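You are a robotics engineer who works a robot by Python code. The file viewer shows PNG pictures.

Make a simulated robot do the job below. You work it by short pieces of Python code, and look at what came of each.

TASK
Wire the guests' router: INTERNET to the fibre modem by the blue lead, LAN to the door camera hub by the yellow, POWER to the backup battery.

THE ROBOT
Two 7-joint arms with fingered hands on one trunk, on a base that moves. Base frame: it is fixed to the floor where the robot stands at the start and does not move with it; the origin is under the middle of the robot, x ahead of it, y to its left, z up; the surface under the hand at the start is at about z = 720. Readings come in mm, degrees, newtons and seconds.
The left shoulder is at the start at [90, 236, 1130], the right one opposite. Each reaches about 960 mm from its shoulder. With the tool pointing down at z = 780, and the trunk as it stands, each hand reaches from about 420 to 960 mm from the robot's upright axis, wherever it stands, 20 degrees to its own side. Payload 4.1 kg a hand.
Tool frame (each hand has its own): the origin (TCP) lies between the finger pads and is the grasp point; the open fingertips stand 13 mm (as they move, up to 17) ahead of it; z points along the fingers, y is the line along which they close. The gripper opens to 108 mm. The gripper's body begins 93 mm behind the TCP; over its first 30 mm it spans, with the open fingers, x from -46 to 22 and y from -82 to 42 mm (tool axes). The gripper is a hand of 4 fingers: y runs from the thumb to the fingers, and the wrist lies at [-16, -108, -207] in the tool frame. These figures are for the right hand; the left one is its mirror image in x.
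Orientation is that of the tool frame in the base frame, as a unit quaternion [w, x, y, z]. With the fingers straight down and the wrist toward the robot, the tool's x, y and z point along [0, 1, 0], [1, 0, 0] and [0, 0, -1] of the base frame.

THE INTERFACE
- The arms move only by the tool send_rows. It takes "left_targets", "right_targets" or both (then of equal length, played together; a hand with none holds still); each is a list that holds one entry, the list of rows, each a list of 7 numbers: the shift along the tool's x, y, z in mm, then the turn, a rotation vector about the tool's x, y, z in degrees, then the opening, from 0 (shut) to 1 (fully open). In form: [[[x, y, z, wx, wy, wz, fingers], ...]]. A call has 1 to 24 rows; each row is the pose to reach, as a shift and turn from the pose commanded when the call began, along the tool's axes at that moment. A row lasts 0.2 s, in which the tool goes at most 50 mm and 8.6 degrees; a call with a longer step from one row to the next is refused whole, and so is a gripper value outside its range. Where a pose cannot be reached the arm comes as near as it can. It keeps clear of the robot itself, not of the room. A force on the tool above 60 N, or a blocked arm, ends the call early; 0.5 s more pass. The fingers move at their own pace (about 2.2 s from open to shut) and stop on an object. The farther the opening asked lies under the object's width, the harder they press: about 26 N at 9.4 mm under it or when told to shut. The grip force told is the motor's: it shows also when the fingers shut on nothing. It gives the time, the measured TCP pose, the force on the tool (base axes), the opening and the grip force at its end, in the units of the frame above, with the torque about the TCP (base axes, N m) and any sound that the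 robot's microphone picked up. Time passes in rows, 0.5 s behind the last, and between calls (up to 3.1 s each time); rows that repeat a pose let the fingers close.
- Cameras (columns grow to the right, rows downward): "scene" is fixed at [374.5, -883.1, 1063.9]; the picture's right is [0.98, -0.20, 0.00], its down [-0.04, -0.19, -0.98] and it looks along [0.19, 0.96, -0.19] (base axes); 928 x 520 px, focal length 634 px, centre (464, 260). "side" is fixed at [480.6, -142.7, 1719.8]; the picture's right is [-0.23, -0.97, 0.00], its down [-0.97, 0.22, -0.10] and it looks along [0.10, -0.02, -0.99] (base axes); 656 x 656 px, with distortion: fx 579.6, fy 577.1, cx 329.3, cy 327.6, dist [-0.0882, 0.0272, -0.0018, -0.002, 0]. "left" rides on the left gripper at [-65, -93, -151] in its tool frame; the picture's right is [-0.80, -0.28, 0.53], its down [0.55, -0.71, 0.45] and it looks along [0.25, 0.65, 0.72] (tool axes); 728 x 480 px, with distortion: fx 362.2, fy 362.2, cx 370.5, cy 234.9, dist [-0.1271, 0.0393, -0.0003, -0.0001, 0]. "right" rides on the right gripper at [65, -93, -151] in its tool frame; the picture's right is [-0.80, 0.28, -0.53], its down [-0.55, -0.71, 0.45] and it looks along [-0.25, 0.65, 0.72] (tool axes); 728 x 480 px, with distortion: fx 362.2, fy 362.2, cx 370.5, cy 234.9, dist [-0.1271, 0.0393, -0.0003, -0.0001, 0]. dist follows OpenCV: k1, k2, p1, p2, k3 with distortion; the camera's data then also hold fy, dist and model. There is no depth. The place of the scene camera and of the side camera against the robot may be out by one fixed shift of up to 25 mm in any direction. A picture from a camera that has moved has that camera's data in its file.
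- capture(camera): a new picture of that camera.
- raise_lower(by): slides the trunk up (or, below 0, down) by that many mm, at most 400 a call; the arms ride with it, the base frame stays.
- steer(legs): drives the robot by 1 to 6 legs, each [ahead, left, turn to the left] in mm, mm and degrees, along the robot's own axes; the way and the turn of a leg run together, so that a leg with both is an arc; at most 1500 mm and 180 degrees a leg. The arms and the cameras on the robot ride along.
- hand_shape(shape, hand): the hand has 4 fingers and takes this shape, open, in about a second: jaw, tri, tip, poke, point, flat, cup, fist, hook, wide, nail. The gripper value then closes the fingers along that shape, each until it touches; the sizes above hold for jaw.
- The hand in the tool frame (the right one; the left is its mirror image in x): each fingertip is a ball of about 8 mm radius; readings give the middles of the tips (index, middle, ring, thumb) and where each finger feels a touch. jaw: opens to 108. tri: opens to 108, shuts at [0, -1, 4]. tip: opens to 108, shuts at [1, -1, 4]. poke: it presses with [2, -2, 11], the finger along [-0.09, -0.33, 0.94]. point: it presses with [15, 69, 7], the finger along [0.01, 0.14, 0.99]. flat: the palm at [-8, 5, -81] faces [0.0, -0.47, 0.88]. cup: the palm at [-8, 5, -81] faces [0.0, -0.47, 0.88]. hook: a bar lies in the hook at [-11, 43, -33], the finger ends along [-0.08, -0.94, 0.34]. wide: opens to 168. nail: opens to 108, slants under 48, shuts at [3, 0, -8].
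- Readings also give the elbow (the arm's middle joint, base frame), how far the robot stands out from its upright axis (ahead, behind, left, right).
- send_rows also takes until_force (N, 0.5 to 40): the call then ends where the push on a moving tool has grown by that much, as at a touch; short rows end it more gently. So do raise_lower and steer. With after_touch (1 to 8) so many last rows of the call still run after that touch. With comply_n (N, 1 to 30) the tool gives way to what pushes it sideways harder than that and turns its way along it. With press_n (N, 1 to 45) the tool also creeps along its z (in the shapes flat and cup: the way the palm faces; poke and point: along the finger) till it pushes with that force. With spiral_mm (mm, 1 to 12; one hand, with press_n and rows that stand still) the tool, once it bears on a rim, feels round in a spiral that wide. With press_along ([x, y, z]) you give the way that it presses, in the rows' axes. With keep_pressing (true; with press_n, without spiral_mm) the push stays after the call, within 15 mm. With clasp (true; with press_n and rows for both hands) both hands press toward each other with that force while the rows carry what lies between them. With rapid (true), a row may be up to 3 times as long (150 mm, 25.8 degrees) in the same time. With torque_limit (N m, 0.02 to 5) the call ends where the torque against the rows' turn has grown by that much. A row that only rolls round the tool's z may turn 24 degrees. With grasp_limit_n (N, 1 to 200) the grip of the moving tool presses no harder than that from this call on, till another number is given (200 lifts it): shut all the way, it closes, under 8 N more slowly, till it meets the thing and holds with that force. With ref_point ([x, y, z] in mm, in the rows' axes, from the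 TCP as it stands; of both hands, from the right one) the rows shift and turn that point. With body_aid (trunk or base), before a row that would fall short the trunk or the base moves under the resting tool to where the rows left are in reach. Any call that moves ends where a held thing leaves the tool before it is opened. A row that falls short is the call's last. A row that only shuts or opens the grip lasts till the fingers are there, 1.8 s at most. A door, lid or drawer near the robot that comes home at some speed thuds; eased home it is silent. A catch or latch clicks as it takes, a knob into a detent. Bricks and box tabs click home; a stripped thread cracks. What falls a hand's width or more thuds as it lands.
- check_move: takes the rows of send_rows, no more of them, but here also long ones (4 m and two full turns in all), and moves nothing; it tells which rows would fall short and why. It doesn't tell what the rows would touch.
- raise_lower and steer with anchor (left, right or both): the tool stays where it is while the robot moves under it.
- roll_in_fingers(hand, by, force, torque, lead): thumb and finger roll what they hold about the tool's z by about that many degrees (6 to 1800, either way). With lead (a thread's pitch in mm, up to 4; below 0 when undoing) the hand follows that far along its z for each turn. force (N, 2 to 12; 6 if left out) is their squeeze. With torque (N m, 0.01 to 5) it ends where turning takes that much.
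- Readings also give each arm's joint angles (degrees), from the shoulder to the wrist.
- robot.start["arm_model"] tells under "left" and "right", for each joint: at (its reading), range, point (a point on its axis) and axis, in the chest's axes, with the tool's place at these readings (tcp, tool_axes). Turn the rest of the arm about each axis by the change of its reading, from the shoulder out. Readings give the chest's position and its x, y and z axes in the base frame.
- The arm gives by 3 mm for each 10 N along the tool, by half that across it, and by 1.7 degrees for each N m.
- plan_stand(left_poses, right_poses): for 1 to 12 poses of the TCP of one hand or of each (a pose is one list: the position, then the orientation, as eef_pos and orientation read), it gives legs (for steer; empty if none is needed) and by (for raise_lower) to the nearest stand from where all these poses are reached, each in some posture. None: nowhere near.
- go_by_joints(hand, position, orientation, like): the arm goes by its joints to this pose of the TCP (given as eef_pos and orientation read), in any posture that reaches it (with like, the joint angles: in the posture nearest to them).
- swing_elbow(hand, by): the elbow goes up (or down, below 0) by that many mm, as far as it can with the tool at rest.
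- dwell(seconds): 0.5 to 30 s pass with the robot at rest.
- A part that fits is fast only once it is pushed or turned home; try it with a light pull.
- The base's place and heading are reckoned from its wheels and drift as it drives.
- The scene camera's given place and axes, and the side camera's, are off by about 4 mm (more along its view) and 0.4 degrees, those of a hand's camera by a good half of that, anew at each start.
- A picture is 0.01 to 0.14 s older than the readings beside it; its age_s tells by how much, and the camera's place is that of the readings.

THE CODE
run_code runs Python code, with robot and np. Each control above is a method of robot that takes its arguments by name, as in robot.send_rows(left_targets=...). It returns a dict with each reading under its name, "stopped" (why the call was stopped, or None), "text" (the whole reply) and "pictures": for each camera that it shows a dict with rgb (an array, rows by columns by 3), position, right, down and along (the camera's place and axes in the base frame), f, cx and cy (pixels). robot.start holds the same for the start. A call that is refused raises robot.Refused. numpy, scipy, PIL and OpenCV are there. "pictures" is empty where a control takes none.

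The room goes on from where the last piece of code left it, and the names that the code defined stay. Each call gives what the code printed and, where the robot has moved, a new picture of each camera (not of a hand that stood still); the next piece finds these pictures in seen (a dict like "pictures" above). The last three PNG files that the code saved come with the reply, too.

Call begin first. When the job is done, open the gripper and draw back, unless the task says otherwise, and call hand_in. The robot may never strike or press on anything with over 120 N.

Request:
begin()

```text
The code runs in /workdir/runs/start0.
clock: 0.0
left_eef_pos: [593.7, 88.5, 1021.2]
left_orientation: [-0.001, 0.708, 0.706, 0.0]
left_force: [-0.1, -0.2, -0.4]
left_moment: [0.02, 0.01, -0.05]
left_width: 107.6
left_finger_force: 0.0
left_shape: jaw
left_fingertips: [[-8.6, 61.1, 5.1], [10.5, 62.2, 3.8], [28.6, 62.1, 0.3], [6.8, -60.7, 1.8]]
left_joint angles: [65.1, 37.8, -41.0, 127.6, 49.2, -115.6, 77.0]
left_elbow: [431.1, 387.3, 1041.1]
right_eef_pos: [569.1, -362.1, 1119.0]
right_orientation: [-0.001, 0.707, 0.708, 0.0]
right_force: [0.0, -0.4, 0.8]
right_moment: [-0.01, -0.02, 0.0]
right_width: 107.7
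right_finger_force: 0.0
right_shape: jaw
right_fingertips: [[8.9, 61.4, 4.5], [-10.2, 61.7, 4.8], [-28.1, 62.0, 0.5], [-6.9, -62.0, 2.9]]
right_joint angles: [51.9, 77.4, -14.6, 126.0, 76.9, -98.2, 52.7]
right_elbow: [262.2, -579.0, 1131.2]
trunk travel left (down, up): [-625.0, 315.0]
robot x, y, heading: [-0.2, 0.4, -0.0]
stands out: [675.0, 289.0, 461.0, 661.0]
chest position: [4.9, -1.2, 1119.0]
chest axes: [[1.0, 0.0, -0.004], [0.0, 1.0, 0.0011], [0.004, -0.0011, 1.0]]
at 0 s; pictures: scene, right, left, side
```

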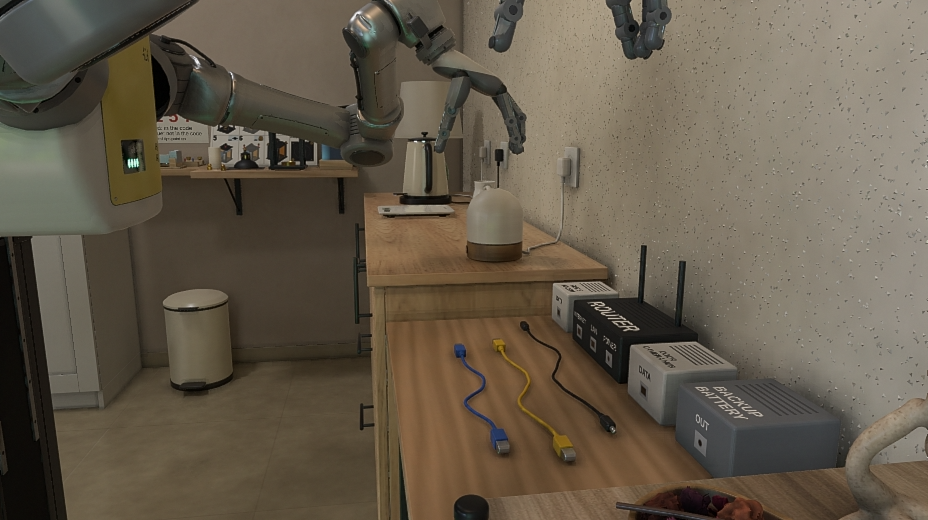

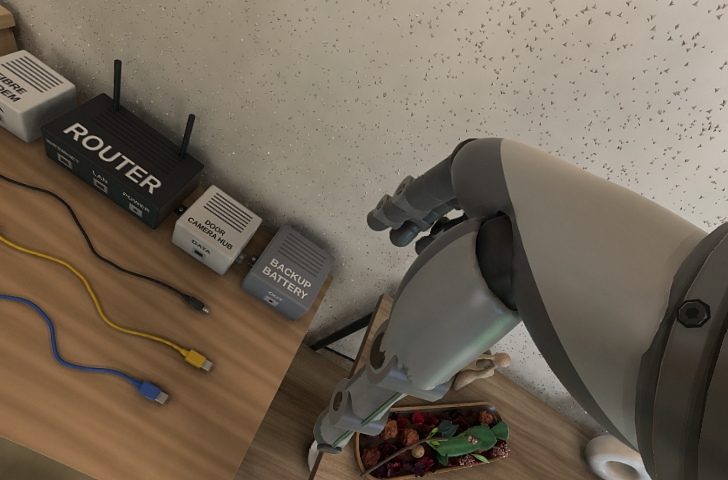

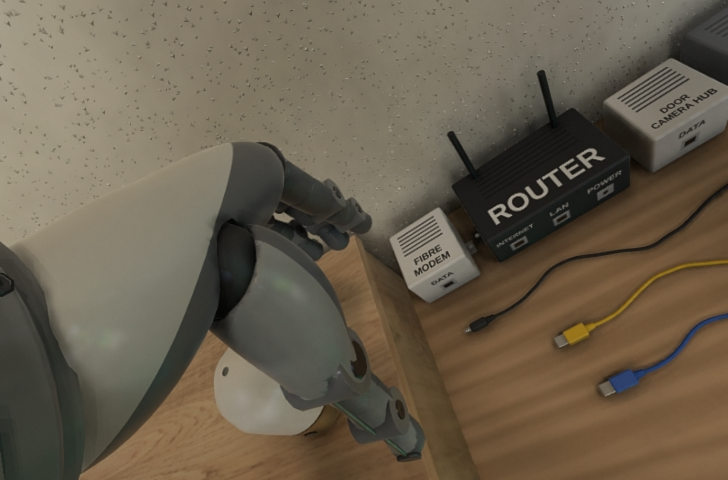

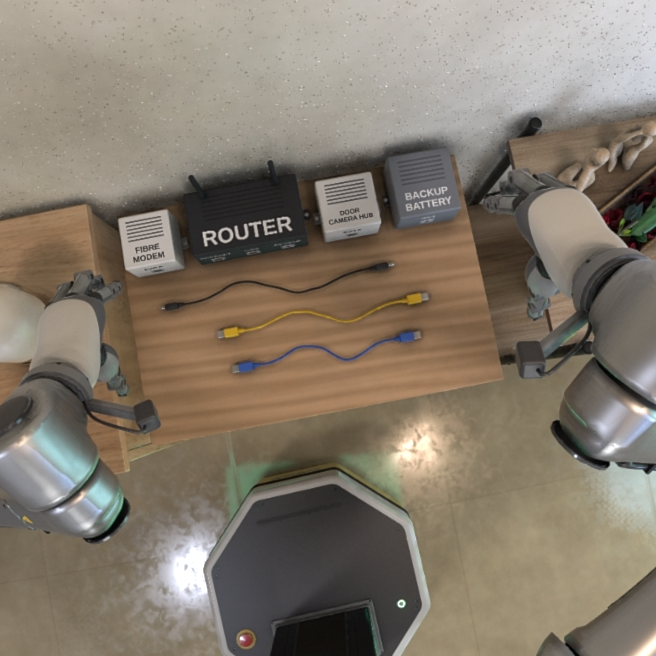

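```python
import numpy as np, cv2, json
from PIL import Image
from scipy.spatial.transform import Rotation as Rot
np.set_printoptions(precision=2, suppress=True, linewidth=160)
S=robot.start
print(S.keys())
for k,v in S['pictures'].items():
    print(k,{a:(b if a!='rgb' else b.shape) for a,b in v.items()})
print(json.dumps(S['arm_model'],default=str)[:3000])
def crop(p,x0,y0,x1,y1,s,name,grid=0):
    im=p['rgb'][y0:y1,x0:x1]
    im=cv2.resize(np.ascontiguousarray(im),None,fx=s,fy=s,interpolation=cv2.INTER_CUBIC)
    if grid:
        for x in range((x0//grid+1)*grid,x1,grid):
            X=int((x-x0+.5)*s); cv2.line(im,(X,0),(X,8),(255,255,0),1); cv2.putText(im,str(x),(X-12,20),0,.4,(255,255,0),1)
        for y in range((y0//grid+1)*grid,y1,grid):
            Y=int((y-y0+.5)*s); cv2.line(im,(0,Y),(8,Y),(255,255,0),1); cv2.putText(im,str(y),(10,Y+4),0,.4,(255,255,0),1)
    if name: Image.fromarray(im).save(name)
    return im
P0=S['pictures']
crop(P0['side'],100,130,520,450,3,'a.png',20)
crop(P0['scene'],380,230,860,500,3,'b.png',20)
crop(P0['left'],380,40,728,420,3,'c.png',20)
```

```text
dict_keys(['stopped', 'text', 'clock', 'left_eef_pos', 'left_orientation', 'left_force', 'left_moment', 'left_width', 'left_finger_force', 'left_shape', 'left_fingertips', 'left_joint angles', 'left_elbow', 'right_eef_pos', 'right_orientation', 'right_force', 'right_moment', 'right_width', 'right_finger_force', 'right_shape', 'right_fingertips', 'right_joint angles', 'right_elbow', 'trunk travel left (down, up)', 'robot x, y, heading', 'stands out', 'chest position', 'chest axes', 'pictures', 'arm_model'])
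scene {'position': array([ 374.5, -883.1, 1063.9]), 'right': array([ 0.98, -0.2 ,  0.  ]), 'down': array([-0.04, -0.19, -0.98]), 'along': array([ 0.19,  0.96, -0.19]), 'f': 634.5, 'cx': 464.0, 'cy': 260.0, 'age_s': 0.092, 'rgb': (520, 928, 3)}
right {'position': array([ 476.4, -297.4, 1271.9]), 'right': array([ 0.28, -0.8 ,  0.53]), 'down': array([-0.71, -0.55, -0.45]), 'along': array([ 0.65, -0.25, -0.72]), 'f': 362.2, 'cx': 370.5, 'cy': 234.9, 'fy': 362.2, 'dist': array([-0.13,  0.04, -0.  , -0.  ,  0.  ]), 'model': 'radial', 'age_s': 0.017, 'rgb': (480, 728, 3)}
left {'position': array([ 500.1,   25.2, 1172.3]), 'right': array([-0.28, -0.8 , -0.53]), 'down': array([-0.71,  0.55, -0.45]), 'along': array([ 0.65,  0.25, -0.72]), 'f': 362.2, 'cx': 370.5, 'cy': 234.9, 'fy': 362.2, 'dist': array([-0.13,  0.04, -0.  , -0.  ,  0.  ]), 'model': 'radial', 'age_s': 0.02, 'rgb': (480, 728, 3)}
side {'position': array([ 480.6, -142.7, 1719.8]), 'right': array([-0.23, -0.97,  0.  ]), 'down': array([-0.97,  0.22, -0.1 ]), 'along': array([ 0.1 , -0.02, -0.99]), 'f': 579.6, 'cx': 329.3, 'cy': 327.6, 'fy': 577.1, 'dist': array([-0.09,  0.03, -0.  , -0.  ,  0.  ]), 'model': 'radial', 'age_s': 0.126, 'rgb': (656, 656, 3)}
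{"left": {"at": [65.06, 37.78, -41.03, 127.57, 49.19, -115.6, 77.01], "range": [[-66.0, 170.0], [-23.0, 147.0], [-147.0, 147.0], [2.0, 144.0], [-164.0, 164.0], [-115.0, 115.0], [-172.0, 172.0]], "point": [[65.6, 166.9, 0.4], [85.2, 236.8, 12.4], [182.9, 288.7, -18.7], [427.2, 386.0, -79.1], [447.9, 289.9, -29.1], [475.6, 107.5, 114.4], [509.0, 107.4, 70.7]], "axis": [[0.0012, -0.9557, -0.2945], [0.4183, -0.267, 0.8682], [-0.8499, -0.4523, 0.2704], [-0.0328, -0.4666, -0.8838], [0.1014, 0.8782, -0.4674], [-0.774, -0.2255, -0.5916], [-0.6074, 0.001, 0.7944]], "slides": [false, false, false, false, false, false, false], "tcp": [585.3, 91.0, -91.8], "tool_axes": [[0.0, 1.0, -0.0012], [1.0, 0.0, 0.007], [0.007, -0.0012, -1.0]]}, "right": {"at": [51.9, 77.42, -14.58, 126.04, 76.9, -98.19, 52.67], "range": [[-66.0, 170.0], [-23.0, 147.0], [-147.0, 147.0], [2.0, 144.0], [-164.0, 164.0], [-115.0, 115.0], [-172.0, 172.0]], "point": [[65.6, -164.4, 0.7], [82.7, -235.5, 8.9], [127.5, -341.2, 5.0], [256.5, -578.1, 13.8], [321.9, -512.6, 73.7], [450.7, -375.2, 212.2], [484.1, -375.3, 168.5]], "axis": [[-0.0012, -0.955, 0.2966], [-0.6141, -0.2334, -0.7539], [0.3909, -0.9198, -0.0336], [-0.509, -0.2464, 0.8248], [0.3903, 0.788, 0.4762], [0.6319, -0.6054, 0.484], [0.6072, -0.0014, -0.7945]], "slides": [false, false, false, false, false, false, false], "tcp": [560.3, -359.4, 5.9], "tool_axes": [[-0.0001, 1.0, -0.0018], [1.0, 0.0001, 0.0068], [0.0068, -0.0018, -1.0]]}}
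at 0 s; pictures: a.png, b.png, c.png
```

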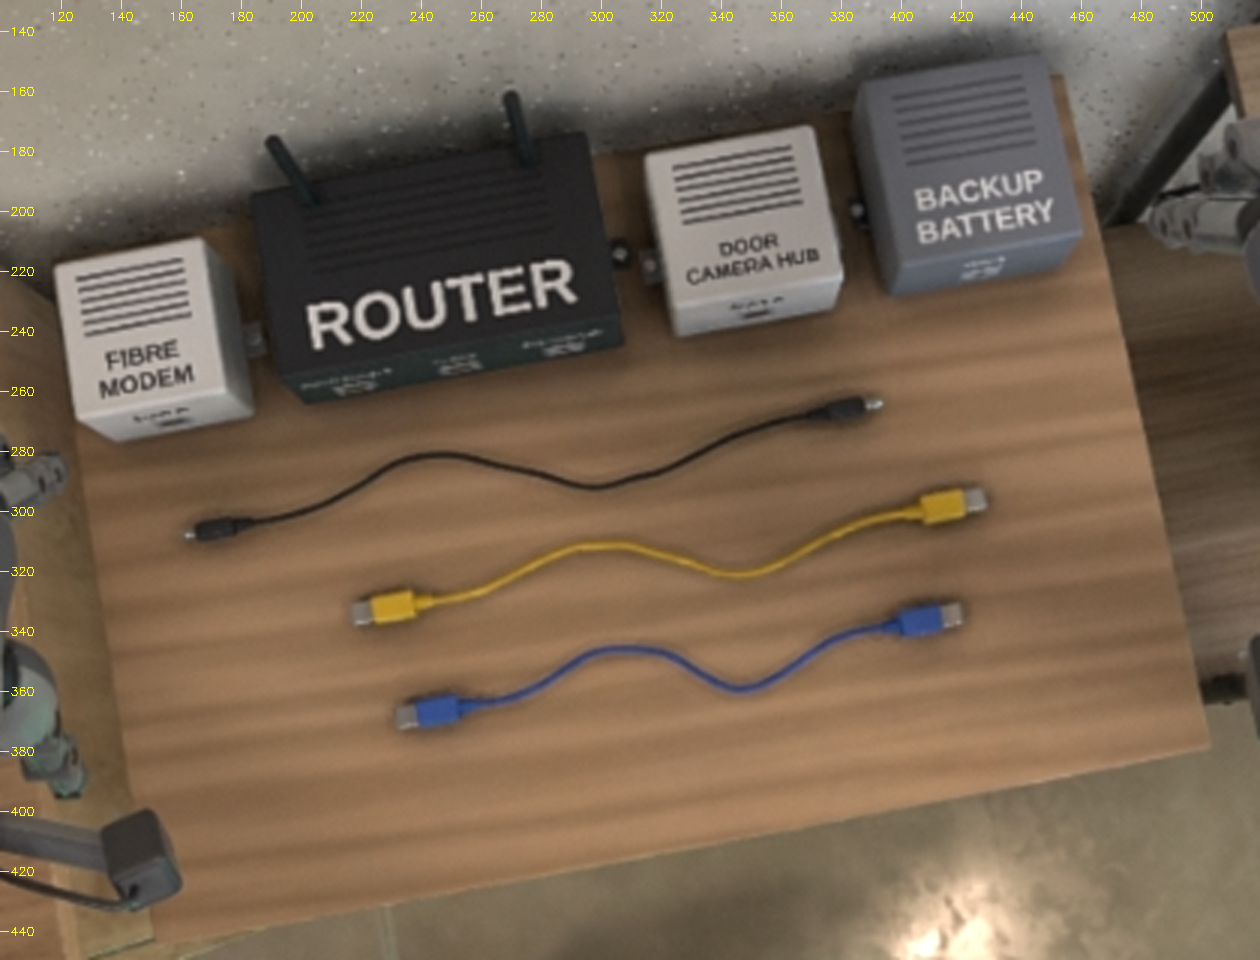

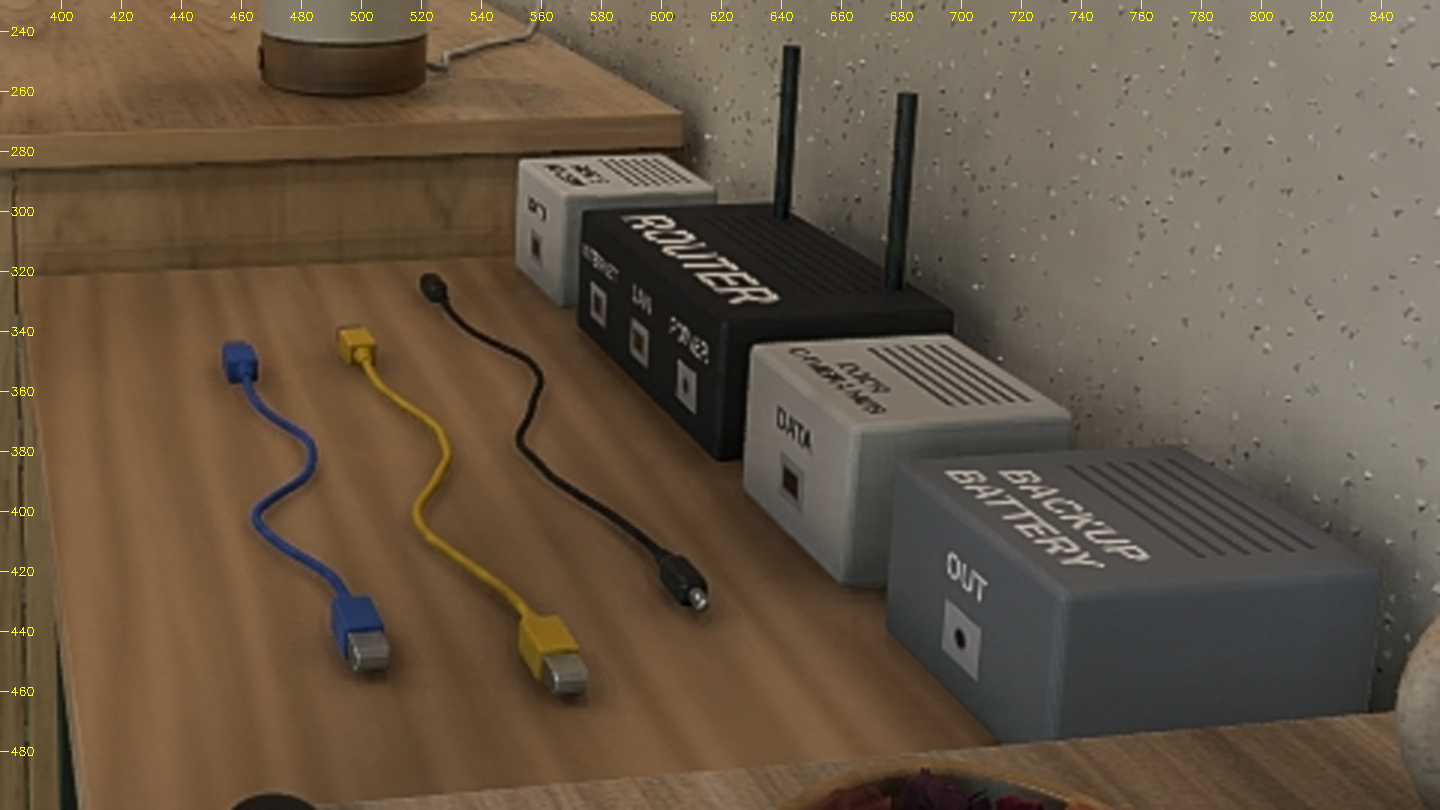

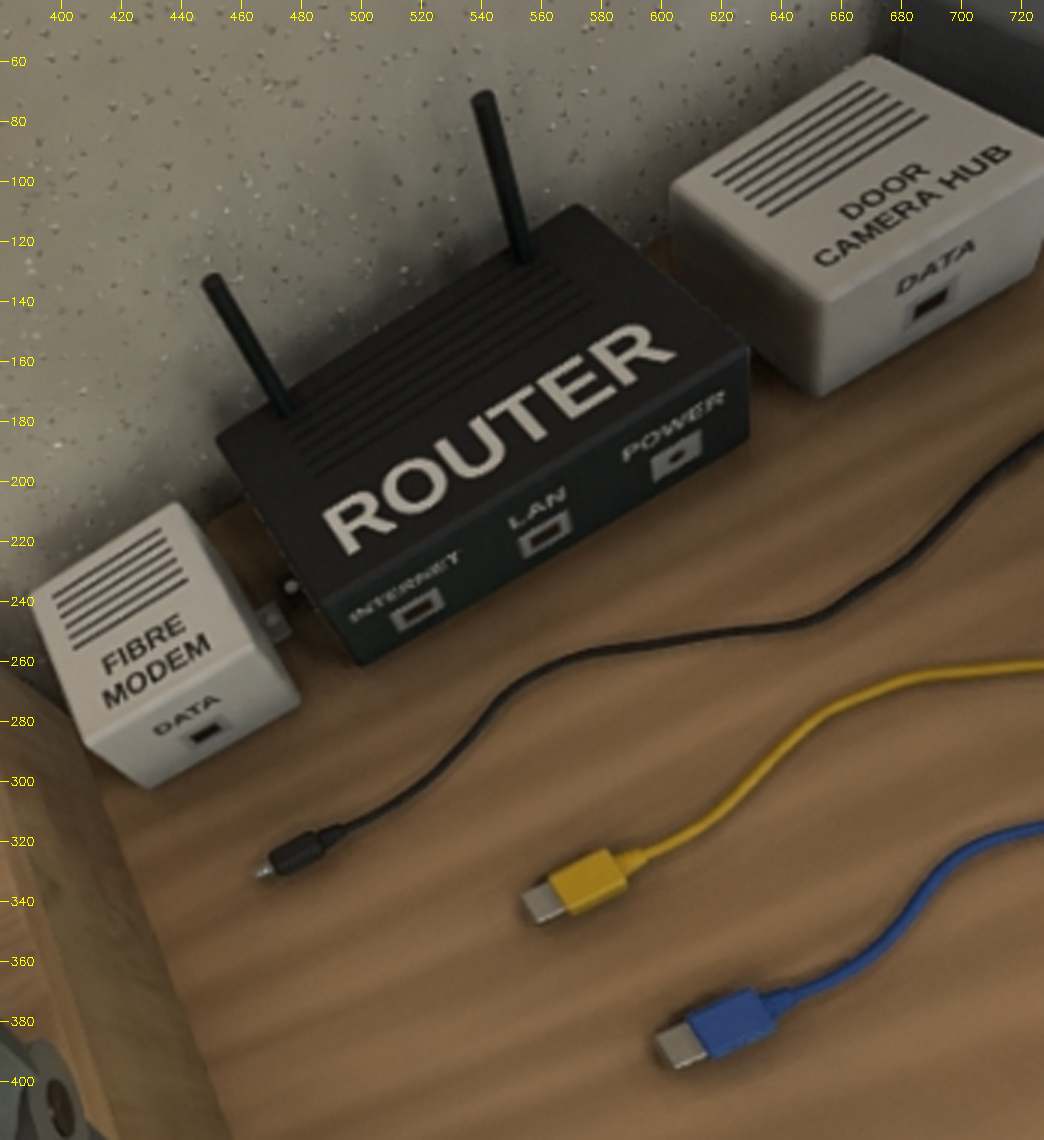

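```python
def Kd(p):
    K=np.array([[p['f'],0,p['cx']],[0,p.get('fy',p['f']),p['cy']],[0,0,1.]])
    return K,np.array(p.get('dist',np.zeros(5)),float)
def Rc(p): return np.array([p['right'],p['down'],p['along']],float).T
def ray(p,uv):
    K,d=Kd(p)
    n=cv2.undistortPointsIter(np.array([[uv]],float),K,d,None,None,(3,50,1e-9))[0,0]
    v=Rc(p)@np.array([n[0],n[1],1]); return np.array(p['position'],float),v/np.linalg.norm(v)
def proj(p,X):
    K,d=Kd(p); X=np.atleast_2d(np.array(X,float))
    c=(X-p['position'])@Rc(p)
    return cv2.projectPoints(c,np.zeros(3),np.zeros(3),K,d)[0][:,0].squeeze()
def onz(p,uv,z):
    o,v=ray(p,uv); return o+v*(z-o[2])/v[2]
def tri(obs):
    A=np.zeros((3,3));b=np.zeros(3)
    for p,uv in obs:
        o,v=ray(p,uv);M=np.eye(3)-np.outer(v,v);A+=M;b+=M@o
    X=np.linalg.solve(A,b)
    return X,[np.round(proj(p,X)-uv,1).tolist() for p,uv in obs]
def cp(x0,y0,s): return lambda X,Y:(x0+X/s-.5,y0+Y/s-.5)
a=cp(100,130,3);b=cp(380,230,3);c=cp(380,40,3)
sd,sc,L,R=P0['side'],P0['scene'],P0['left'],P0['right']
pts={'modem':[(sd,a(175,421)),(sc,b(537,247)),(L,c(206,734))],
'inet':[(sd,a(356,387)),(sc,b(598,303)),(L,c(417,610)),(R,(65,160))],
'lan':[(sd,a(460,367)),(sc,b(639,342)),(L,c(545,534)),(R,(101,185))],
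'pow':[(sd,a(564,348)),(sc,b(686,385)),(L,c(677,456)),(R,(135,210))],
'hub':[(sd,a(758,314)),(sc,b(791,481)),(L,c(931,302)),(R,(199,252))],
'bat':[(sd,a(983,273)),(sc,b(960,637)),(R,(271,300))],
'blueL':[(sd,a(438,711)),(sc,b(240,356)),(L,c(733,1020))],
'yelL':[(sd,a(393,606)),(sc,b(357,340)),(L,c(588,879))],
'blkL':[(sd,a(215,529)),(sc,b(433,286)),(L,c(296,852))],
'blueR':[(sd,a(921,620)),(sc,b(356,615)),(R,(149,390))],
'yelR':[(sd,a(942,505)),(sc,b(548,637)),(R,(195,358))],
'blkR':[(sd,a(847,408)),(sc,b(680,576)),(R,(195,304))]}
for k,o in pts.items():
    print(k,*tri(o), tri(o[:2])[0])
print(tri(pts['inet'][2:]),tri(pts['lan'][2:]),tri(pts['pow'][2:]),tri(pts['hub'][2:]))
crop(R,0,40,360,440,3,'a.png',20)
```

```text
modem [731.64  93.91 768.12] [[0.3, 3.5], [-1.4, 1.7], [-3.2, -6.5]] [735.23  92.86 771.53]
inet [728.85 -10.22 764.34] [[1.1, 3.0], [-0.4, 4.2], [-0.1, -7.3], [-5.0, -4.4]] [731.03  -9.88 771.01]
lan [726.91 -68.75 763.31] [[0.7, 3.2], [-0.2, 4.3], [0.3, -7.4], [-4.3, -4.1]] [728.94 -68.68 770.02]
pow [ 724.27 -127.2   762.61] [[0.3, 3.4], [-0.6, 4.7], [0.7, -7.5], [-2.9, -4.2]] [ 726.63 -127.57  769.57]
hub [ 720.41 -235.61  762.33] [[-1.3, 2.9], [-0.5, 5.0], [2.2, -8.3], [-2.1, -2.5]] [ 721.43 -237.61  769.63]
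bat [ 714.43 -366.18  768.11] [[-0.4, 2.4], [0.4, 0.6], [1.9, -1.9]] [ 716.06 -366.61  769.26]
blueL [543.68 -13.   755.95] [[-0.8, 1.8], [-0.0, 0.3], [-0.2, -3.6]] [544.85 -14.78 757.09]
yelL [605.25  -1.   755.56] [[-0.5, 2.7], [-0.3, 0.6], [-1.4, -4.9]] [607.35  -2.56 757.13]
blkL [670.43  86.87 752.8 ] [[0.6, 2.8], [-0.8, 0.9], [-2.8, -4.9]] [673.46  86.92 754.32]
blueR [ 533.17 -288.11  756.19] [[0.4, 1.3], [1.8, -0.0], [-0.3, -0.6]] [ 533.44 -287.51  756.03]
yelR [ 592.88 -315.12  755.25] [[0.4, 1.9], [1.1, 0.2], [0.6, -1.7]] [ 594.07 -314.57  755.29]
blkR [ 657.9  -276.35  752.8 ] [[0.6, 2.7], [0.8, 0.6], [1.3, -2.8]] [ 660.07 -275.51  753.29]
(array([736.31,  -6.88, 740.23]), [[-1.3, -1.6], [-1.1, 1.5]]) (array([733.61, -67.7 , 740.69]), [[-1.2, -1.5], [-0.9, 1.4]]) (array([ 729.44, -127.84,  741.75]), [[-0.9, -1.0], [-0.6, 0.9]]) (array([ 725.29, -238.2 ,  743.69]), [[-1.4, -1.4], [-0.8, 1.3]])
at 0 s; pictures: a.png
```

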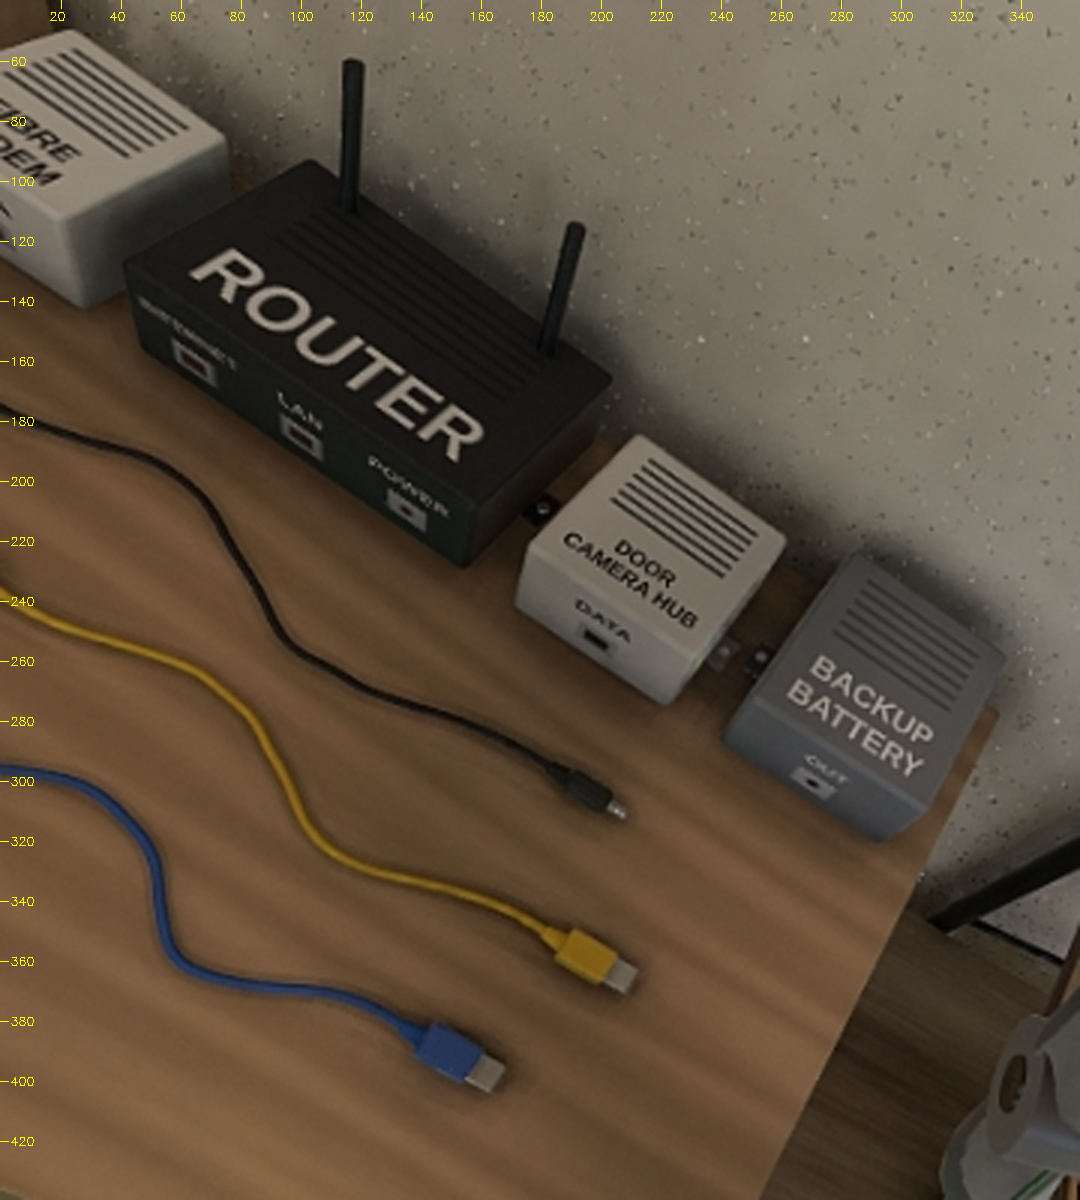

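```python
from scipy.optimize import least_squares
def adj(p,dp=(0,0,0),dr=(0,0,0)):
    q=dict(p); Rm=Rot.from_rotvec(np.radians(dr)).as_matrix()
    q['position']=np.array(p['position'])+dp
    for k in('right','down','along'): q[k]=Rm@np.array(p[k])
    return q
r_=cp(0,40,3)
pts['inet'][3]=(R,r_(193,362));pts['lan'][3]=(R,r_(301,437));pts['pow'][3]=(R,r_(406,509));pts['hub'][3]=(R,r_(596,640));pts['bat'][2]=(R,r_(812,783))
pts['blueR'][2]=(R,r_(448,1052));pts['yelR'][2]=(R,r_(587,954));pts['blkR'][2]=(R,r_(588,792))
pts['ant1']=[(sd,a(273,143)),(sc,b(792,47)),(L,c(212,280)),(R,r_(353,64))]
pts['ant2']=[(sd,a(511,97)),(sc,b(908,95)),(L,c(483,97)),(R,r_(576,228))]
names=list(pts)
cams=[sd,sc,L,R]
def mk(x):
    sh=x[:3]; out=[]
    for i,p in enumerate(cams):
        d=x[3+6*i:9+6*i]
        out.append(adj(p,d[:3]+(sh if i<2 else 0),d[3:]))
    return out
def res(x):
    cs=mk(x); r=[]
    X=x[27:].reshape(-1,3)
    for n,Xi in zip(names,X):
        for p,uv in pts[n]:
            i=[id(q) for q in cams].index(id(p)); r+=list((proj(cs[i],Xi)-uv)/0.5)
    r+=list(x[:3]/20)
    for i in range(4):
        d=x[3+6*i:9+6*i]; k=1 if i<2 else .6
        r+=list(d[:3]/(2.5*k))+list(d[3:]/(.25*k))
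    return np.array(r)
x0=np.r_[np.zeros(27),np.concatenate([tri(pts[n])[0] for n in names])]
so=least_squares(res,x0)
print(so.x[:3],so.x[3:27].reshape(4,6),np.sqrt(np.mean(so.fun**2)))
for n,X in zip(names,so.x[27:].reshape(-1,3)): print(n,X)
cs=mk(so.x); SD,SC=cs[0],cs[1]
for n,uv in dict(fr=(503,379),fl=(150,443),br=(454,154)).items(): print(n,onz(SD,uv,720))
print('cab corner',tri([(SD,(87,205)),(SC,(607,267))]),tri([(SD,(128,470)),(SC,(367,275))]))
print('shelf',tri([(SD,(508,139)),(cs[3],(383,294))]))
```

```text
[  1.11  -2.82 -17.86] [[-0.64  0.25  0.23  0.21  0.17  0.04]
 [ 0.65 -0.29 -0.51 -0.23 -0.02  0.1 ]
 [ 1.1  -0.44  0.13 -0.01 -0.09 -0.14]
 [-1.11  0.46 -0.03  0.01  0.09  0.12]] 0.3904033559375051
modem [735.87  96.28 746.65]
inet [731.92  -7.91 746.91]
lan [729.64 -67.63 746.51]
pow [ 727.12 -127.19  746.54]
hub [ 722.4  -237.24  746.77]
bat [ 716.94 -366.64  746.67]
blueL [544.69 -13.65 733.6 ]
yelL [607.31  -1.26 733.51]
blkL [674.07  89.19 730.24]
blueR [ 533.21 -287.62  733.32]
yelR [ 594.24 -315.11  732.82]
blkR [ 660.25 -275.45  730.47]
ant1 [828.68 -11.94 877.43]
ant2 [ 824.2  -131.5   877.03]
fr [ 425.22 -433.24  720.  ]
fl [454.12 174.54 720.  ]
br [ 831.29 -450.58  720.  ]
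cab corner (array([854.41, 174.17, 803.27]), [[0.1, -0.7], [-0.6, 0.1]]) (array([422.58, 189.55, 803.82]), [[0.0, 0.3], [0.3, -0.0]])
shelf (array([ 813.07, -525.06,  788.48]), [[0.0, 0.0], [-0.1, -0.0]])
at 0 s; pictures: none, as the robot has not moved
```

```python
AM=S['arm_model']
def q2R(q): return Rot.from_quat([q[1],q[2],q[3],q[0]]).as_matrix()
def R2q(Rm):
    q=Rot.from_matrix(Rm).as_quat(); return [float(q[3]),float(q[0]),float(q[1]),float(q[2])]
def rz(d): return Rot.from_euler('z',d,degrees=True).as_matrix()
def ry(d): return Rot.from_euler('y',d,degrees=True).as_matrix()
def rx(d): return Rot.from_euler('x',d,degrees=True).as_matrix()
RD=np.array([[0,1,0],[1,0,0],[0,0,-1.]]).T
def fk(h,q,st=None):
    st=st or ST
    m=AM[h]; Rm=np.eye(3); t=np.zeros(3); P=[]
    for i in range(7):
        p=np.array(m['point'][i]); ax=np.array(m['axis'][i]); ax=ax/np.linalg.norm(ax)
        P.append(Rm@p+t)
        Ri=Rot.from_rotvec(ax*np.radians(q[i]-m['at'][i])).as_matrix()
        t=Rm@(p-Ri@p)+t; Rm=Rm@Ri
    C=np.array(st['chest axes']).T; c0=np.array(st['chest position'])
    return C@(Rm@np.array(m['tcp'])+t)+c0, C@Rm@np.array(m['tool_axes']).T, np.array(P)@C.T+c0
ST=S
print(fk('left',S['left_joint angles']))
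def ik(h,pos,Rm,q0,st=None,w=0.02,margin=3):
    rg=np.array(AM[h]['range']); lo,hi=rg[:,0]+margin,rg[:,1]-margin
    q0=np.clip(q0,lo+.01,hi-.01)
    def f(q):
        p,Rr,_=fk(h,q,st); return np.r_[p-pos,np.degrees(Rot.from_matrix(Rr@Rm.T).as_rotvec())*3,w*(q-q0)]
    s=least_squares(f,q0,bounds=(lo,hi),max_nfev=60); return s.x,np.linalg.norm(s.fun[:6])
for h,yaws in(('left',(0,45,88,-45,-92)),('right',(0,-45,-92,45,88))):
  for pos in ([712,96,750],[708,-8,750],[700,-237,750],[695,-366,750]):
    for yaw in yaws:
        Rm=rz(yaw)@RD
        q,e=ik(h,np.array(pos),Rm,S[h+'_joint angles'])
        _,_,P=fk(h,q)
        print(h,pos,yaw,round(e,1),np.round(q),np.round(P[3]),np.round(P[5]))
```

```text
(array([ 589.82,   89.91, 1025.53]), array([[ 0.,  1.,  0.],
       [ 1., -0., -0.],
       [-0.,  0., -1.]]), array([[  70.5 ,  165.7 , 1119.32],
       [  90.16,  235.58, 1131.33],
       [ 187.75,  287.53, 1099.98],
       [ 431.85,  384.94, 1038.93],
       [ 452.66,  288.79, 1088.79],
       [ 480.73,  106.27, 1232.07],
       [ 514.  ,  106.19, 1188.27]]))
left [712, 96, 750] 0 0.0 [ 50.  32. -60.  94.  25. -76.  68.] [387. 374. 930.] [604. 112. 957.]
left [712, 96, 750] 45 0.0 [  56.   22.  -63.   83.   24. -102.  107.] [415. 298. 935.] [624.  31. 957.]
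left [712, 96, 750] 88 0.0 [  69.   15.  -73.   63.   52. -112.  146.] [451. 228. 999.] [692. -12. 957.]
left [712, 96, 750] -45 0.0 [ 49.  36. -51.  91.  53. -58.  11.] [380. 398. 937.] [647. 184. 957.]
left [712, 96, 750] -92 0.0 [ 53.  24. -32.  68.  78. -83. -57.] [410. 323. 937.] [732. 204. 957.]
left [708, -8, 750] 0 0.0 [ 56.  21. -66.  87.  24. -79.  75.] [416. 294. 936.] [600.   8. 957.]
left [708, -8, 750] 45 0.0 [  62.    9.  -67.   71.   26. -102.  111.] [427. 208. 950.] [620. -73. 957.]
left [708, -8, 750] 88 0.1 [  73.   -5.  -65.   37.   42. -110.  139.] [422.  96. 997.] [ 688. -116.  957.]
left [708, -8, 750] -45 0.0 [ 55.  26. -58.  87.  47. -58.  21.] [410. 330. 940.] [643.  80. 957.]
left [708, -8, 750] -92 0.0 [ 58.  16. -38.  64.  75. -77. -51.] [425. 262. 945.] [728. 100. 957.]
left [700, -237, 750] 0 0.0 [ 74. -11. -75.  46.  32. -69.  81.] [404.  62. 992.] [ 592. -221.  957.]
left [700, -237, 750] 45 26.8 [  89.  -20. -106.   31.   73.  -75.  122.] [ 379.   -7. 1051.] [ 588. -265.  961.]
left [700, -237, 750] 88 70.0 [ 90. -20. -99.  28.  83. -85. 153.] [ 378.  -10. 1059.] [ 604. -257.  978.]
left [700, -237, 750] -45 0.0 [ 69.  -2. -67.  55.  46. -52.  29.] [423. 119. 979.] [ 635. -149.  957.]
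left [700, -237, 750] -92 12.0 [ 80. -12. -53.  21.  90. -57. -57.] [ 414.   47. 1042.] [ 702. -121.  957.]
left [695, -366, 750] 0 46.4 [  89.  -20. -107.   36.   60.  -48.   97.] [ 379.   -6. 1048.] [ 558. -283.  953.]
left [695, -366, 750] 45 90.6 [  90.  -20. -103.   38.   66.  -65.  132.] [ 379.  -10. 1059.] [ 547. -295.  967.]
left [695, -366, 750] 88 129.4 [ 92. -20. -96.  36.  80. -73. 162.] [ 378.  -14. 1070.] [ 564. -291.  987.]
left [695, -366, 750] -45 27.0 [  87.  -20. -103.   28.   80.  -28.   37.] [ 378.   -5. 1043.] [ 602. -249.  950.]
left [695, -366, 750] -92 56.3 [ 83. -20. -64.  21.  91. -40. -46.] [ 380.   -2. 1040.] [ 637. -212.  953.]
right [712, 96, 750] 0 0.0 [ 61.   9. -67.  74.  23. -78.  76.] [ 423. -208.  942.] [604.  80. 957.]
right [712, 96, 750] -45 0.0 [ 70.  -3. -71.  52.  31. -97. 113.] [ 421. -112.  980.] [624. 161. 957.]
right [712, 96, 750] -92 25.1 [  87.  -16. -105.   21.   89.  -93.  146.] [ 395.  -16. 1047.] [666. 180. 966.]
right [712, 96, 750] 45 0.0 [ 59.  15. -59.  76.  44. -59.  23.] [ 423. -250.  940.] [647.   8. 957.]
right [712, 96, 750] 88 0.0 [ 64.   8. -45.  56.  76. -68. -44.] [ 437. -201.  969.] [724. -13. 957.]
right [708, -8, 750] 0 0.0 [ 53.  21. -62.  88.  22. -80.  71.] [ 405. -301.  921.] [600. -24. 957.]
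right [708, -8, 750] -45 0.0 [  61.   11.  -66.   74.   25. -103.  110.] [ 426. -223.  945.] [620.  57. 957.]
right [708, -8, 750] -92 0.1 [  72.   -3.  -65.   38.   44. -111.  143.] [ 427. -108.  997.] [696. 101. 957.]
right [708, -8, 750] 45 0.0 [ 52.  26. -54.  87.  47. -60.  17.] [ 401. -336.  928.] [643. -96. 957.]
right [708, -8, 750] 88 0.0 [ 57.  20. -42.  69.  78. -73. -45.] [ 423. -290.  948.] [ 720. -117.  957.]
right [700, -237, 750] 0 0.0 [ 39.  43. -47. 100.  28. -72.  55.] [ 322. -457.  917.] [ 592. -253.  957.]
right [700, -237, 750] -45 0.0 [ 46.  36. -54.  94.  22. -99.  98.] [ 366. -405.  923.] [ 612. -172.  957.]
right [700, -237, 750] -92 0.0 [  63.   33.  -71.   78.   52. -112.  147.] [ 432. -352. 1000.] [ 688. -128.  957.]
right [700, -237, 750] 45 0.0 [ 40.  46. -40.  94.  63. -60.  -4.] [ 325. -472.  938.] [ 635. -325.  957.]
right [700, -237, 750] 88 0.0 [ 48.  37. -29.  72.  85. -84. -62.] [ 375. -414.  944.] [ 712. -346.  957.]
right [695, -366, 750] 0 0.0 [ 32.  53. -38.  98.  37. -63.  43.] [ 273. -515.  936.] [ 587. -382.  957.]
right [695, -366, 750] -45 0.0 [ 39.  47. -46.  95.  23. -90.  90.] [ 316. -476.  932.] [ 607. -301.  957.]
right [695, -366, 750] -92 0.0 [  51.   40.  -55.   79.   37. -112.  130.] [ 382. -420.  961.] [ 683. -257.  957.]
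right [695, -366, 750] 45 0.0 [ 35.  52. -29.  87.  75. -62. -23.] [ 291. -510.  948.] [ 630. -454.  957.]
right [695, -366, 750] 88 0.0 [ 47.  42. -23.  60.  88. -91. -76.] [ 365. -447.  964.] [ 707. -475.  957.]
at 0 s; pictures: none, as the robot has not moved
```

```python
def upd(r):
    global ST
    ST=r; return r
def pose(h,st=None):
    st=st or ST
    return np.array(st[h+'_eef_pos'],float),q2R(st[h+'_orientation'])
def show(r,h):
    print('t',r.get('clock'),'stop',r['stopped'],'pos',r[h+'_eef_pos'],'F',r[h+'_force'],'M',r[h+'_moment'],'w',r[h+'_width'],'gf',r[h+'_finger_force'])
def still(h,g,n=1,**k):
    return upd(robot.send_rows(**{h+'_targets':[[[0,0,0,0,0,0,g]]*n]},**k))
ims=[]
for shp in ('tip','nail','tri'):
    r=upd(robot.hand_shape(shape=shp,hand='left')); print(shp,r['left_fingertips'])
    for g in (0.4,0.17):
        r=still('left',g,4); print(g,r['left_width'],r['left_fingertips'])
    p=robot.capture(camera='scene')['pictures']['scene']; q=robot.capture(camera='left')['pictures']['left']
    ims.append(np.hstack([crop(p,400,20,560,180,3,None),q['rgb']]))
print(r['text'])
Image.fromarray(np.vstack(ims)).save('a.png')
```

```text
tip [[-0.2, 61.2, 3.6], [10.0, -4.4, -45.6], [26.8, -8.5, -57.0], [6.8, -60.7, 1.8]]
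0.4 42.1 [[-1.0, 28.5, 4.4], [10.1, -3.9, -50.8], [27.3, -8.3, -59.4], [1.5, -30.4, 3.2]]
0.17 16.3 [[-0.8, 16.6, 3.3], [8.9, -3.1, -51.3], [27.3, -8.3, -59.4], [0.1, -17.0, 2.8]]
nail [[0.0, 59.3, 2.9], [8.9, -3.1, -51.3], [27.3, -8.3, -59.4], [6.4, -59.8, 2.4]]
0.4 43.2 [[-0.4, 29.0, -7.9], [9.5, -4.4, -51.3], [27.2, -7.8, -58.7], [1.2, -30.3, -9.2]]
0.17 18.2 [[-2.1, 17.2, -7.6], [9.5, -4.4, -51.3], [26.8, -8.5, -60.8], [-1.4, -16.6, -9.1]]
tri [[-8.8, 59.7, 4.3], [9.4, 56.6, 4.2], [26.8, -8.5, -60.8], [7.8, -58.7, 1.9]]
0.4 42.5 [[-8.9, 29.3, 4.7], [10.2, 28.7, 5.7], [26.8, -8.5, -60.8], [2.3, -30.3, 3.1]]
0.17 18.7 [[-9.4, 17.2, 3.5], [10.4, 16.9, 4.5], [27.3, -6.6, -59.6], [0.4, -18.4, 3.1]]
clock: 15.8
left_eef_pos: [592.7, 88.4, 1021.9]
left_orientation: [-0.001, 0.708, 0.706, 0.0]
left_force: [0.8, 0.6, 0.1]
left_mean force: [0.23, 0.01, -0.08]
left_moment: [0.01, 0.03, 0.02]
left_width: 18.7
left_finger_force: 0.1
left_shape: tri
left_fingertips: [[-9.4, 17.2, 3.5], [10.4, 16.9, 4.5], [27.3, -6.6, -59.6], [0.4, -18.4, 3.1]]
left_joint angles: [65.0, 37.8, -40.9, 127.8, 49.4, -115.8, 77.1]
left_elbow: [431.1, 387.3, 1041.1]
right_eef_pos: [568.6, -361.8, 1118.8]
right_orientation: [-0.002, 0.707, 0.708, 0.001]
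right_force: [-0.6, 0.2, 0.3]
right_mean force: [-0.03, 0.09, 0.04]
right_moment: [-0.03, -0.01, -0.02]
right_width: 107.7
right_finger_force: 0.1
right_shape: jaw
right_fingertips: [[8.9, 61.4, 4.5], [-10.2, 61.7, 4.8], [-28.1, 62.0, 0.5], [-6.9, -62.0, 2.9]]
right_joint angles: [51.9, 77.4, -14.5, 126.1, 77.0, -98.2, 52.8]
right_elbow: [262.2, -579.0, 1131.2]
left joints allow a turn about the tool's z of: [240.0, -90.0]
trunk travel left (down, up): [-625.0, 315.0]
robot x, y, heading: [-0.2, 0.4, -0.0]
stands out: [652.0, 289.0, 461.0, 661.0]
chest position: [4.9, -1.2, 1119.0]
chest axes: [[1.0, 0.0, -0.0039], [0.0, 1.0, 0.0011], [0.0039, -0.0011, 1.0]]
at 16 s; pictures: scene, left, side, a.png
```

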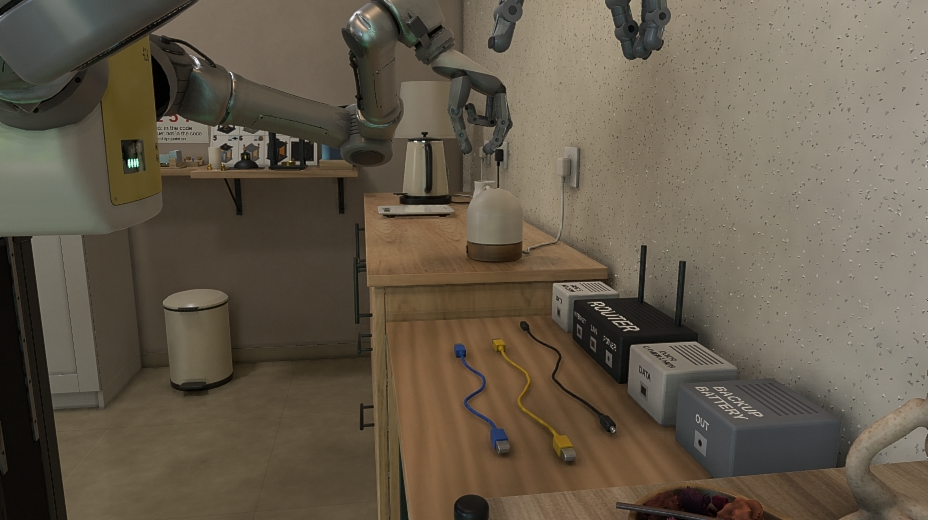

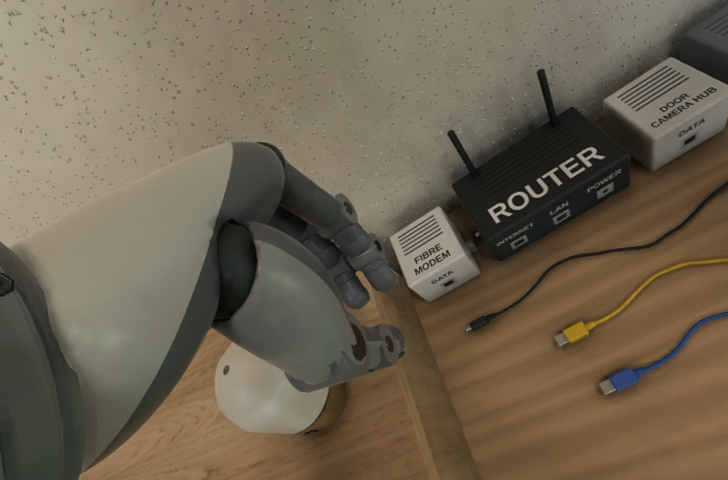

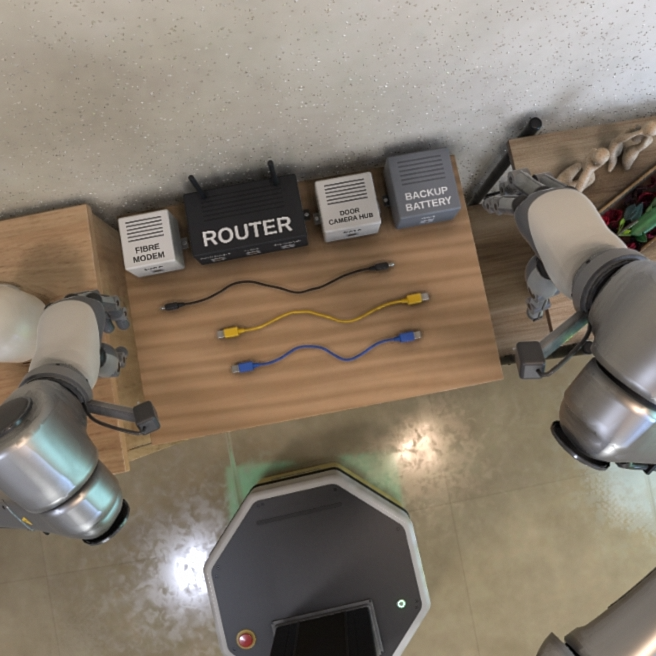

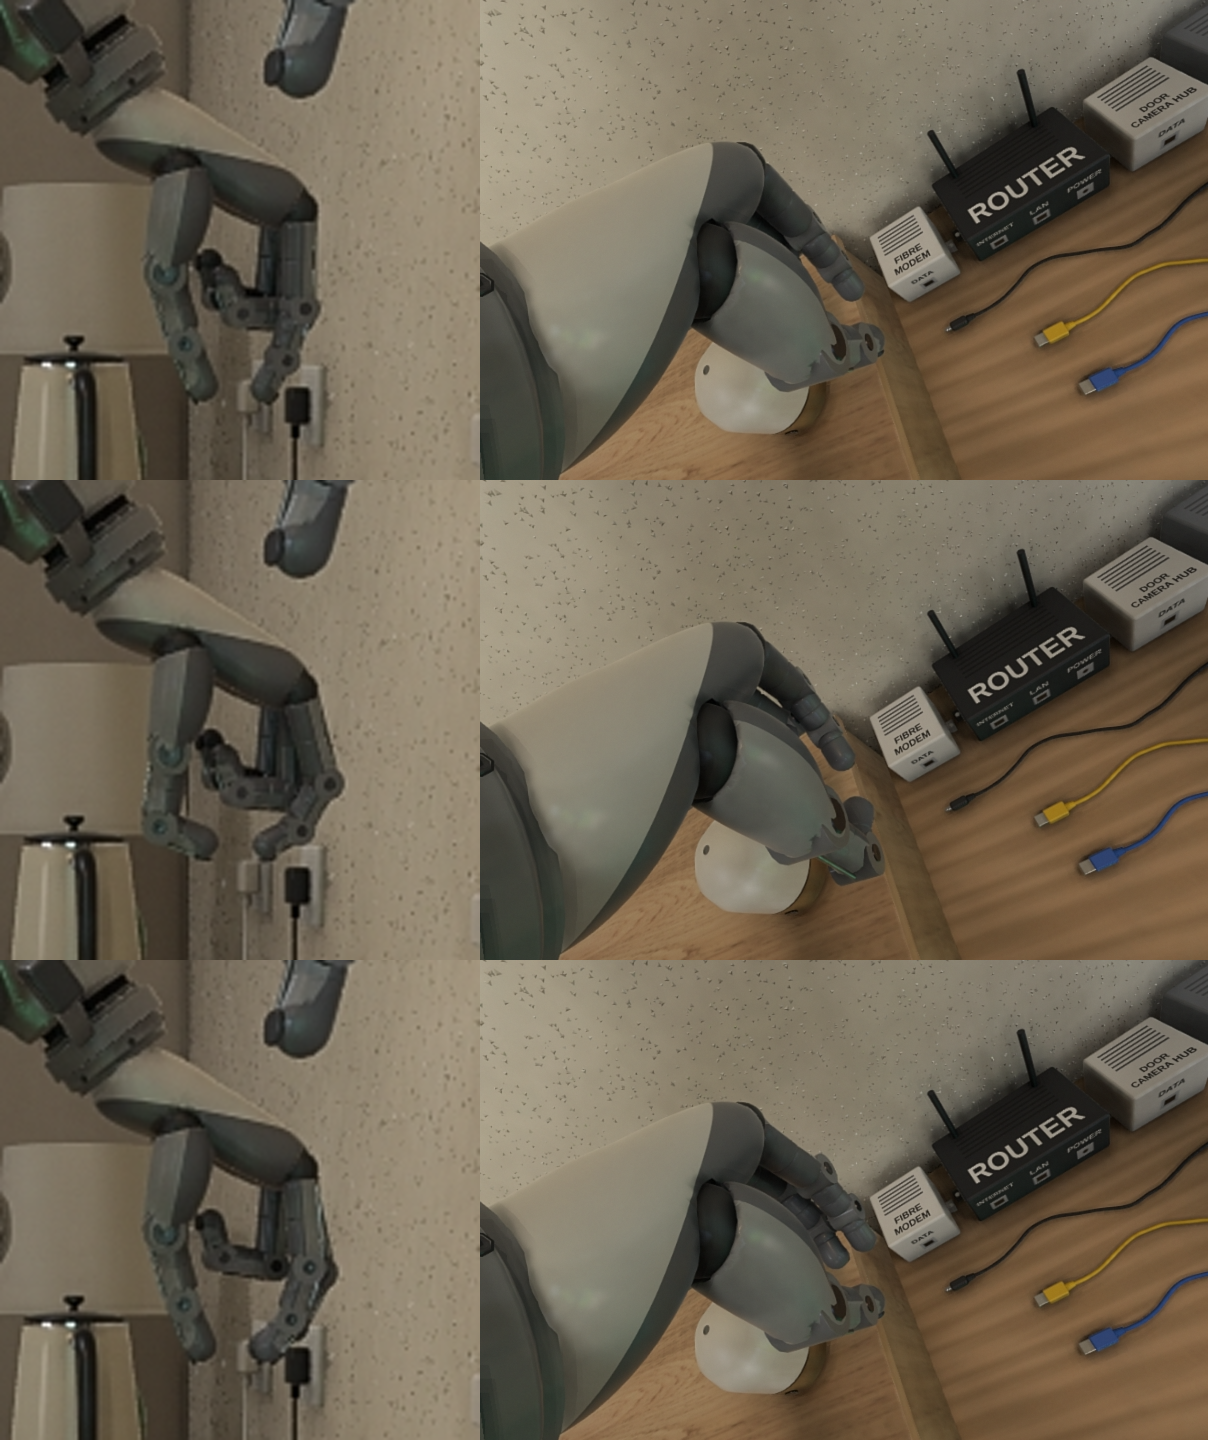

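```python
G={'left':0.4,'right':1.0}
def rows_to(h,pos,Rm=None,g=None,step=30,astep=6,n=None,st=None):
    p0,R0=pose(h,st); Rm=R0 if Rm is None else Rm
    d=R0.T@(np.array(pos,float)-p0); w=np.degrees(Rot.from_matrix(R0.T@Rm).as_rotvec())
    if n is None: n=int(max(1,np.ceil(np.linalg.norm(d)/step),np.ceil(np.linalg.norm(w)/astep)))
    g=G[h] if g is None else g
    return [[*map(float,d*i/n),*map(float,w*i/n),float(g)] for i in range(1,n+1)]
def move(h,pos,Rm=None,g=None,step=30,astep=6,hold=1,quiet=False,**k):
    if g is not None: G[h]=g
    while True:
        rows=rows_to(h,pos,Rm,None,step,astep)
        last=len(rows)+hold<=24
        rows=rows+[rows[-1]]*hold if last else rows[:20]
        r=upd(robot.send_rows(**{h+'_targets':[rows]},**k))
        if last or r['stopped']: break
    if not quiet:
        show(r,h)
        if Rm is not None: print('   err',np.array(pos)-pose(h)[0],np.degrees(Rot.from_matrix(Rm@pose(h)[1].T).as_rotvec()))
    return r
def chk(h,pos,Rm=None):
    rows=rows_to(h,pos,Rm,step=60,astep=12)
    return robot.check_move(**{h+'_targets':[rows]})['text']
def cap(c): return robot.capture(camera=c)['pictures'][c]
upd(robot.hand_shape(shape='tip',hand='left')); upd(robot.hand_shape(shape='tip',hand='right'))
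G={'left':0.35,'right':0.35}
print(chk('left',[600,20,1000],RD))
move('left',[600,20,1000],RD)
print(chk('left',[600,20,800],RD))
r=move('left',[600,20,800],RD)
print(r['text'])
```

```text
every row is in reach
left fingertips at the last pose, as now bent (base frame): [[662.0, 22.0, 998.0], [596.0, 31.0, 1050.0], [593.0, 48.0, 1060.0], [539.0, 28.0, 998.0]]
t 18.9 stop None pos [599.4, 22.1, 1000.6] F [0.5, 0.4, 1.1] M [0.0, 0.01, -0.02] w 52.4 gf 0.0
   err [ 0.6 -2.1 -0.6] [ 0.    0.16 -0.16]
every row is in reach
left fingertips at the last pose, as now bent (base frame): [[628.0, 19.0, 796.0], [595.0, 29.0, 851.0], [592.0, 46.0, 860.0], [569.0, 22.0, 797.0]]
t 21.5 stop None pos [600.1, 19.9, 798.5] F [-0.7, -0.3, 0.4] M [-0.02, -0.04, -0.02] w 38.1 gf 0.1
   err [-0.1  0.1  1.5] [-0.08 -0.24 -0.08]
clock: 21.5
left_eef_pos: [600.1, 19.9, 798.5]
left_orientation: [-0.002, 0.707, 0.708, -0.001]
left_force: [-0.7, -0.3, 0.4]
left_moment: [-0.02, -0.04, -0.02]
left_width: 38.1
left_finger_force: 0.1
left_shape: tip
left_fingertips: [[-0.5, 26.3, 4.5], [10.2, -4.1, -51.0], [27.2, -8.8, -59.1], [1.7, -26.7, 2.7]]
left_joint angles: [61.7, 35.1, -76.3, 116.8, 29.4, -90.0, 93.1]
left_elbow: [420.8, 370.5, 992.6]
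right_eef_pos: [568.8, -362.2, 1118.8]
right_orientation: [-0.002, 0.707, 0.708, 0.001]
right_force: [1.3, 0.8, 0.0]
right_moment: [-0.01, -0.01, 0.04]
right_width: 103.6
right_finger_force: 0.1
right_shape: tip
right_fingertips: [[0.4, 56.7, 3.8], [-9.9, -4.1, -50.0], [-26.7, -7.4, -59.5], [-6.9, -62.0, 2.9]]
right_joint angles: [51.8, 77.4, -14.6, 126.1, 76.9, -98.1, 52.7]
right_elbow: [260.6, -579.8, 1131.9]
left joints allow a turn about the tool's z of: [250.0, -80.0]
trunk travel left (down, up): [-625.0, 315.0]
robot x, y, heading: [-0.2, 0.4, -0.0]
stands out: [653.0, 289.0, 432.0, 661.0]
chest position: [3.9, -1.8, 1118.4]
chest axes: [[1.0, 0.0, -0.0038], [0.0, 1.0, 0.0013], [0.0038, -0.0013, 1.0]]
at 21 s; pictures: scene, right, left, side
```

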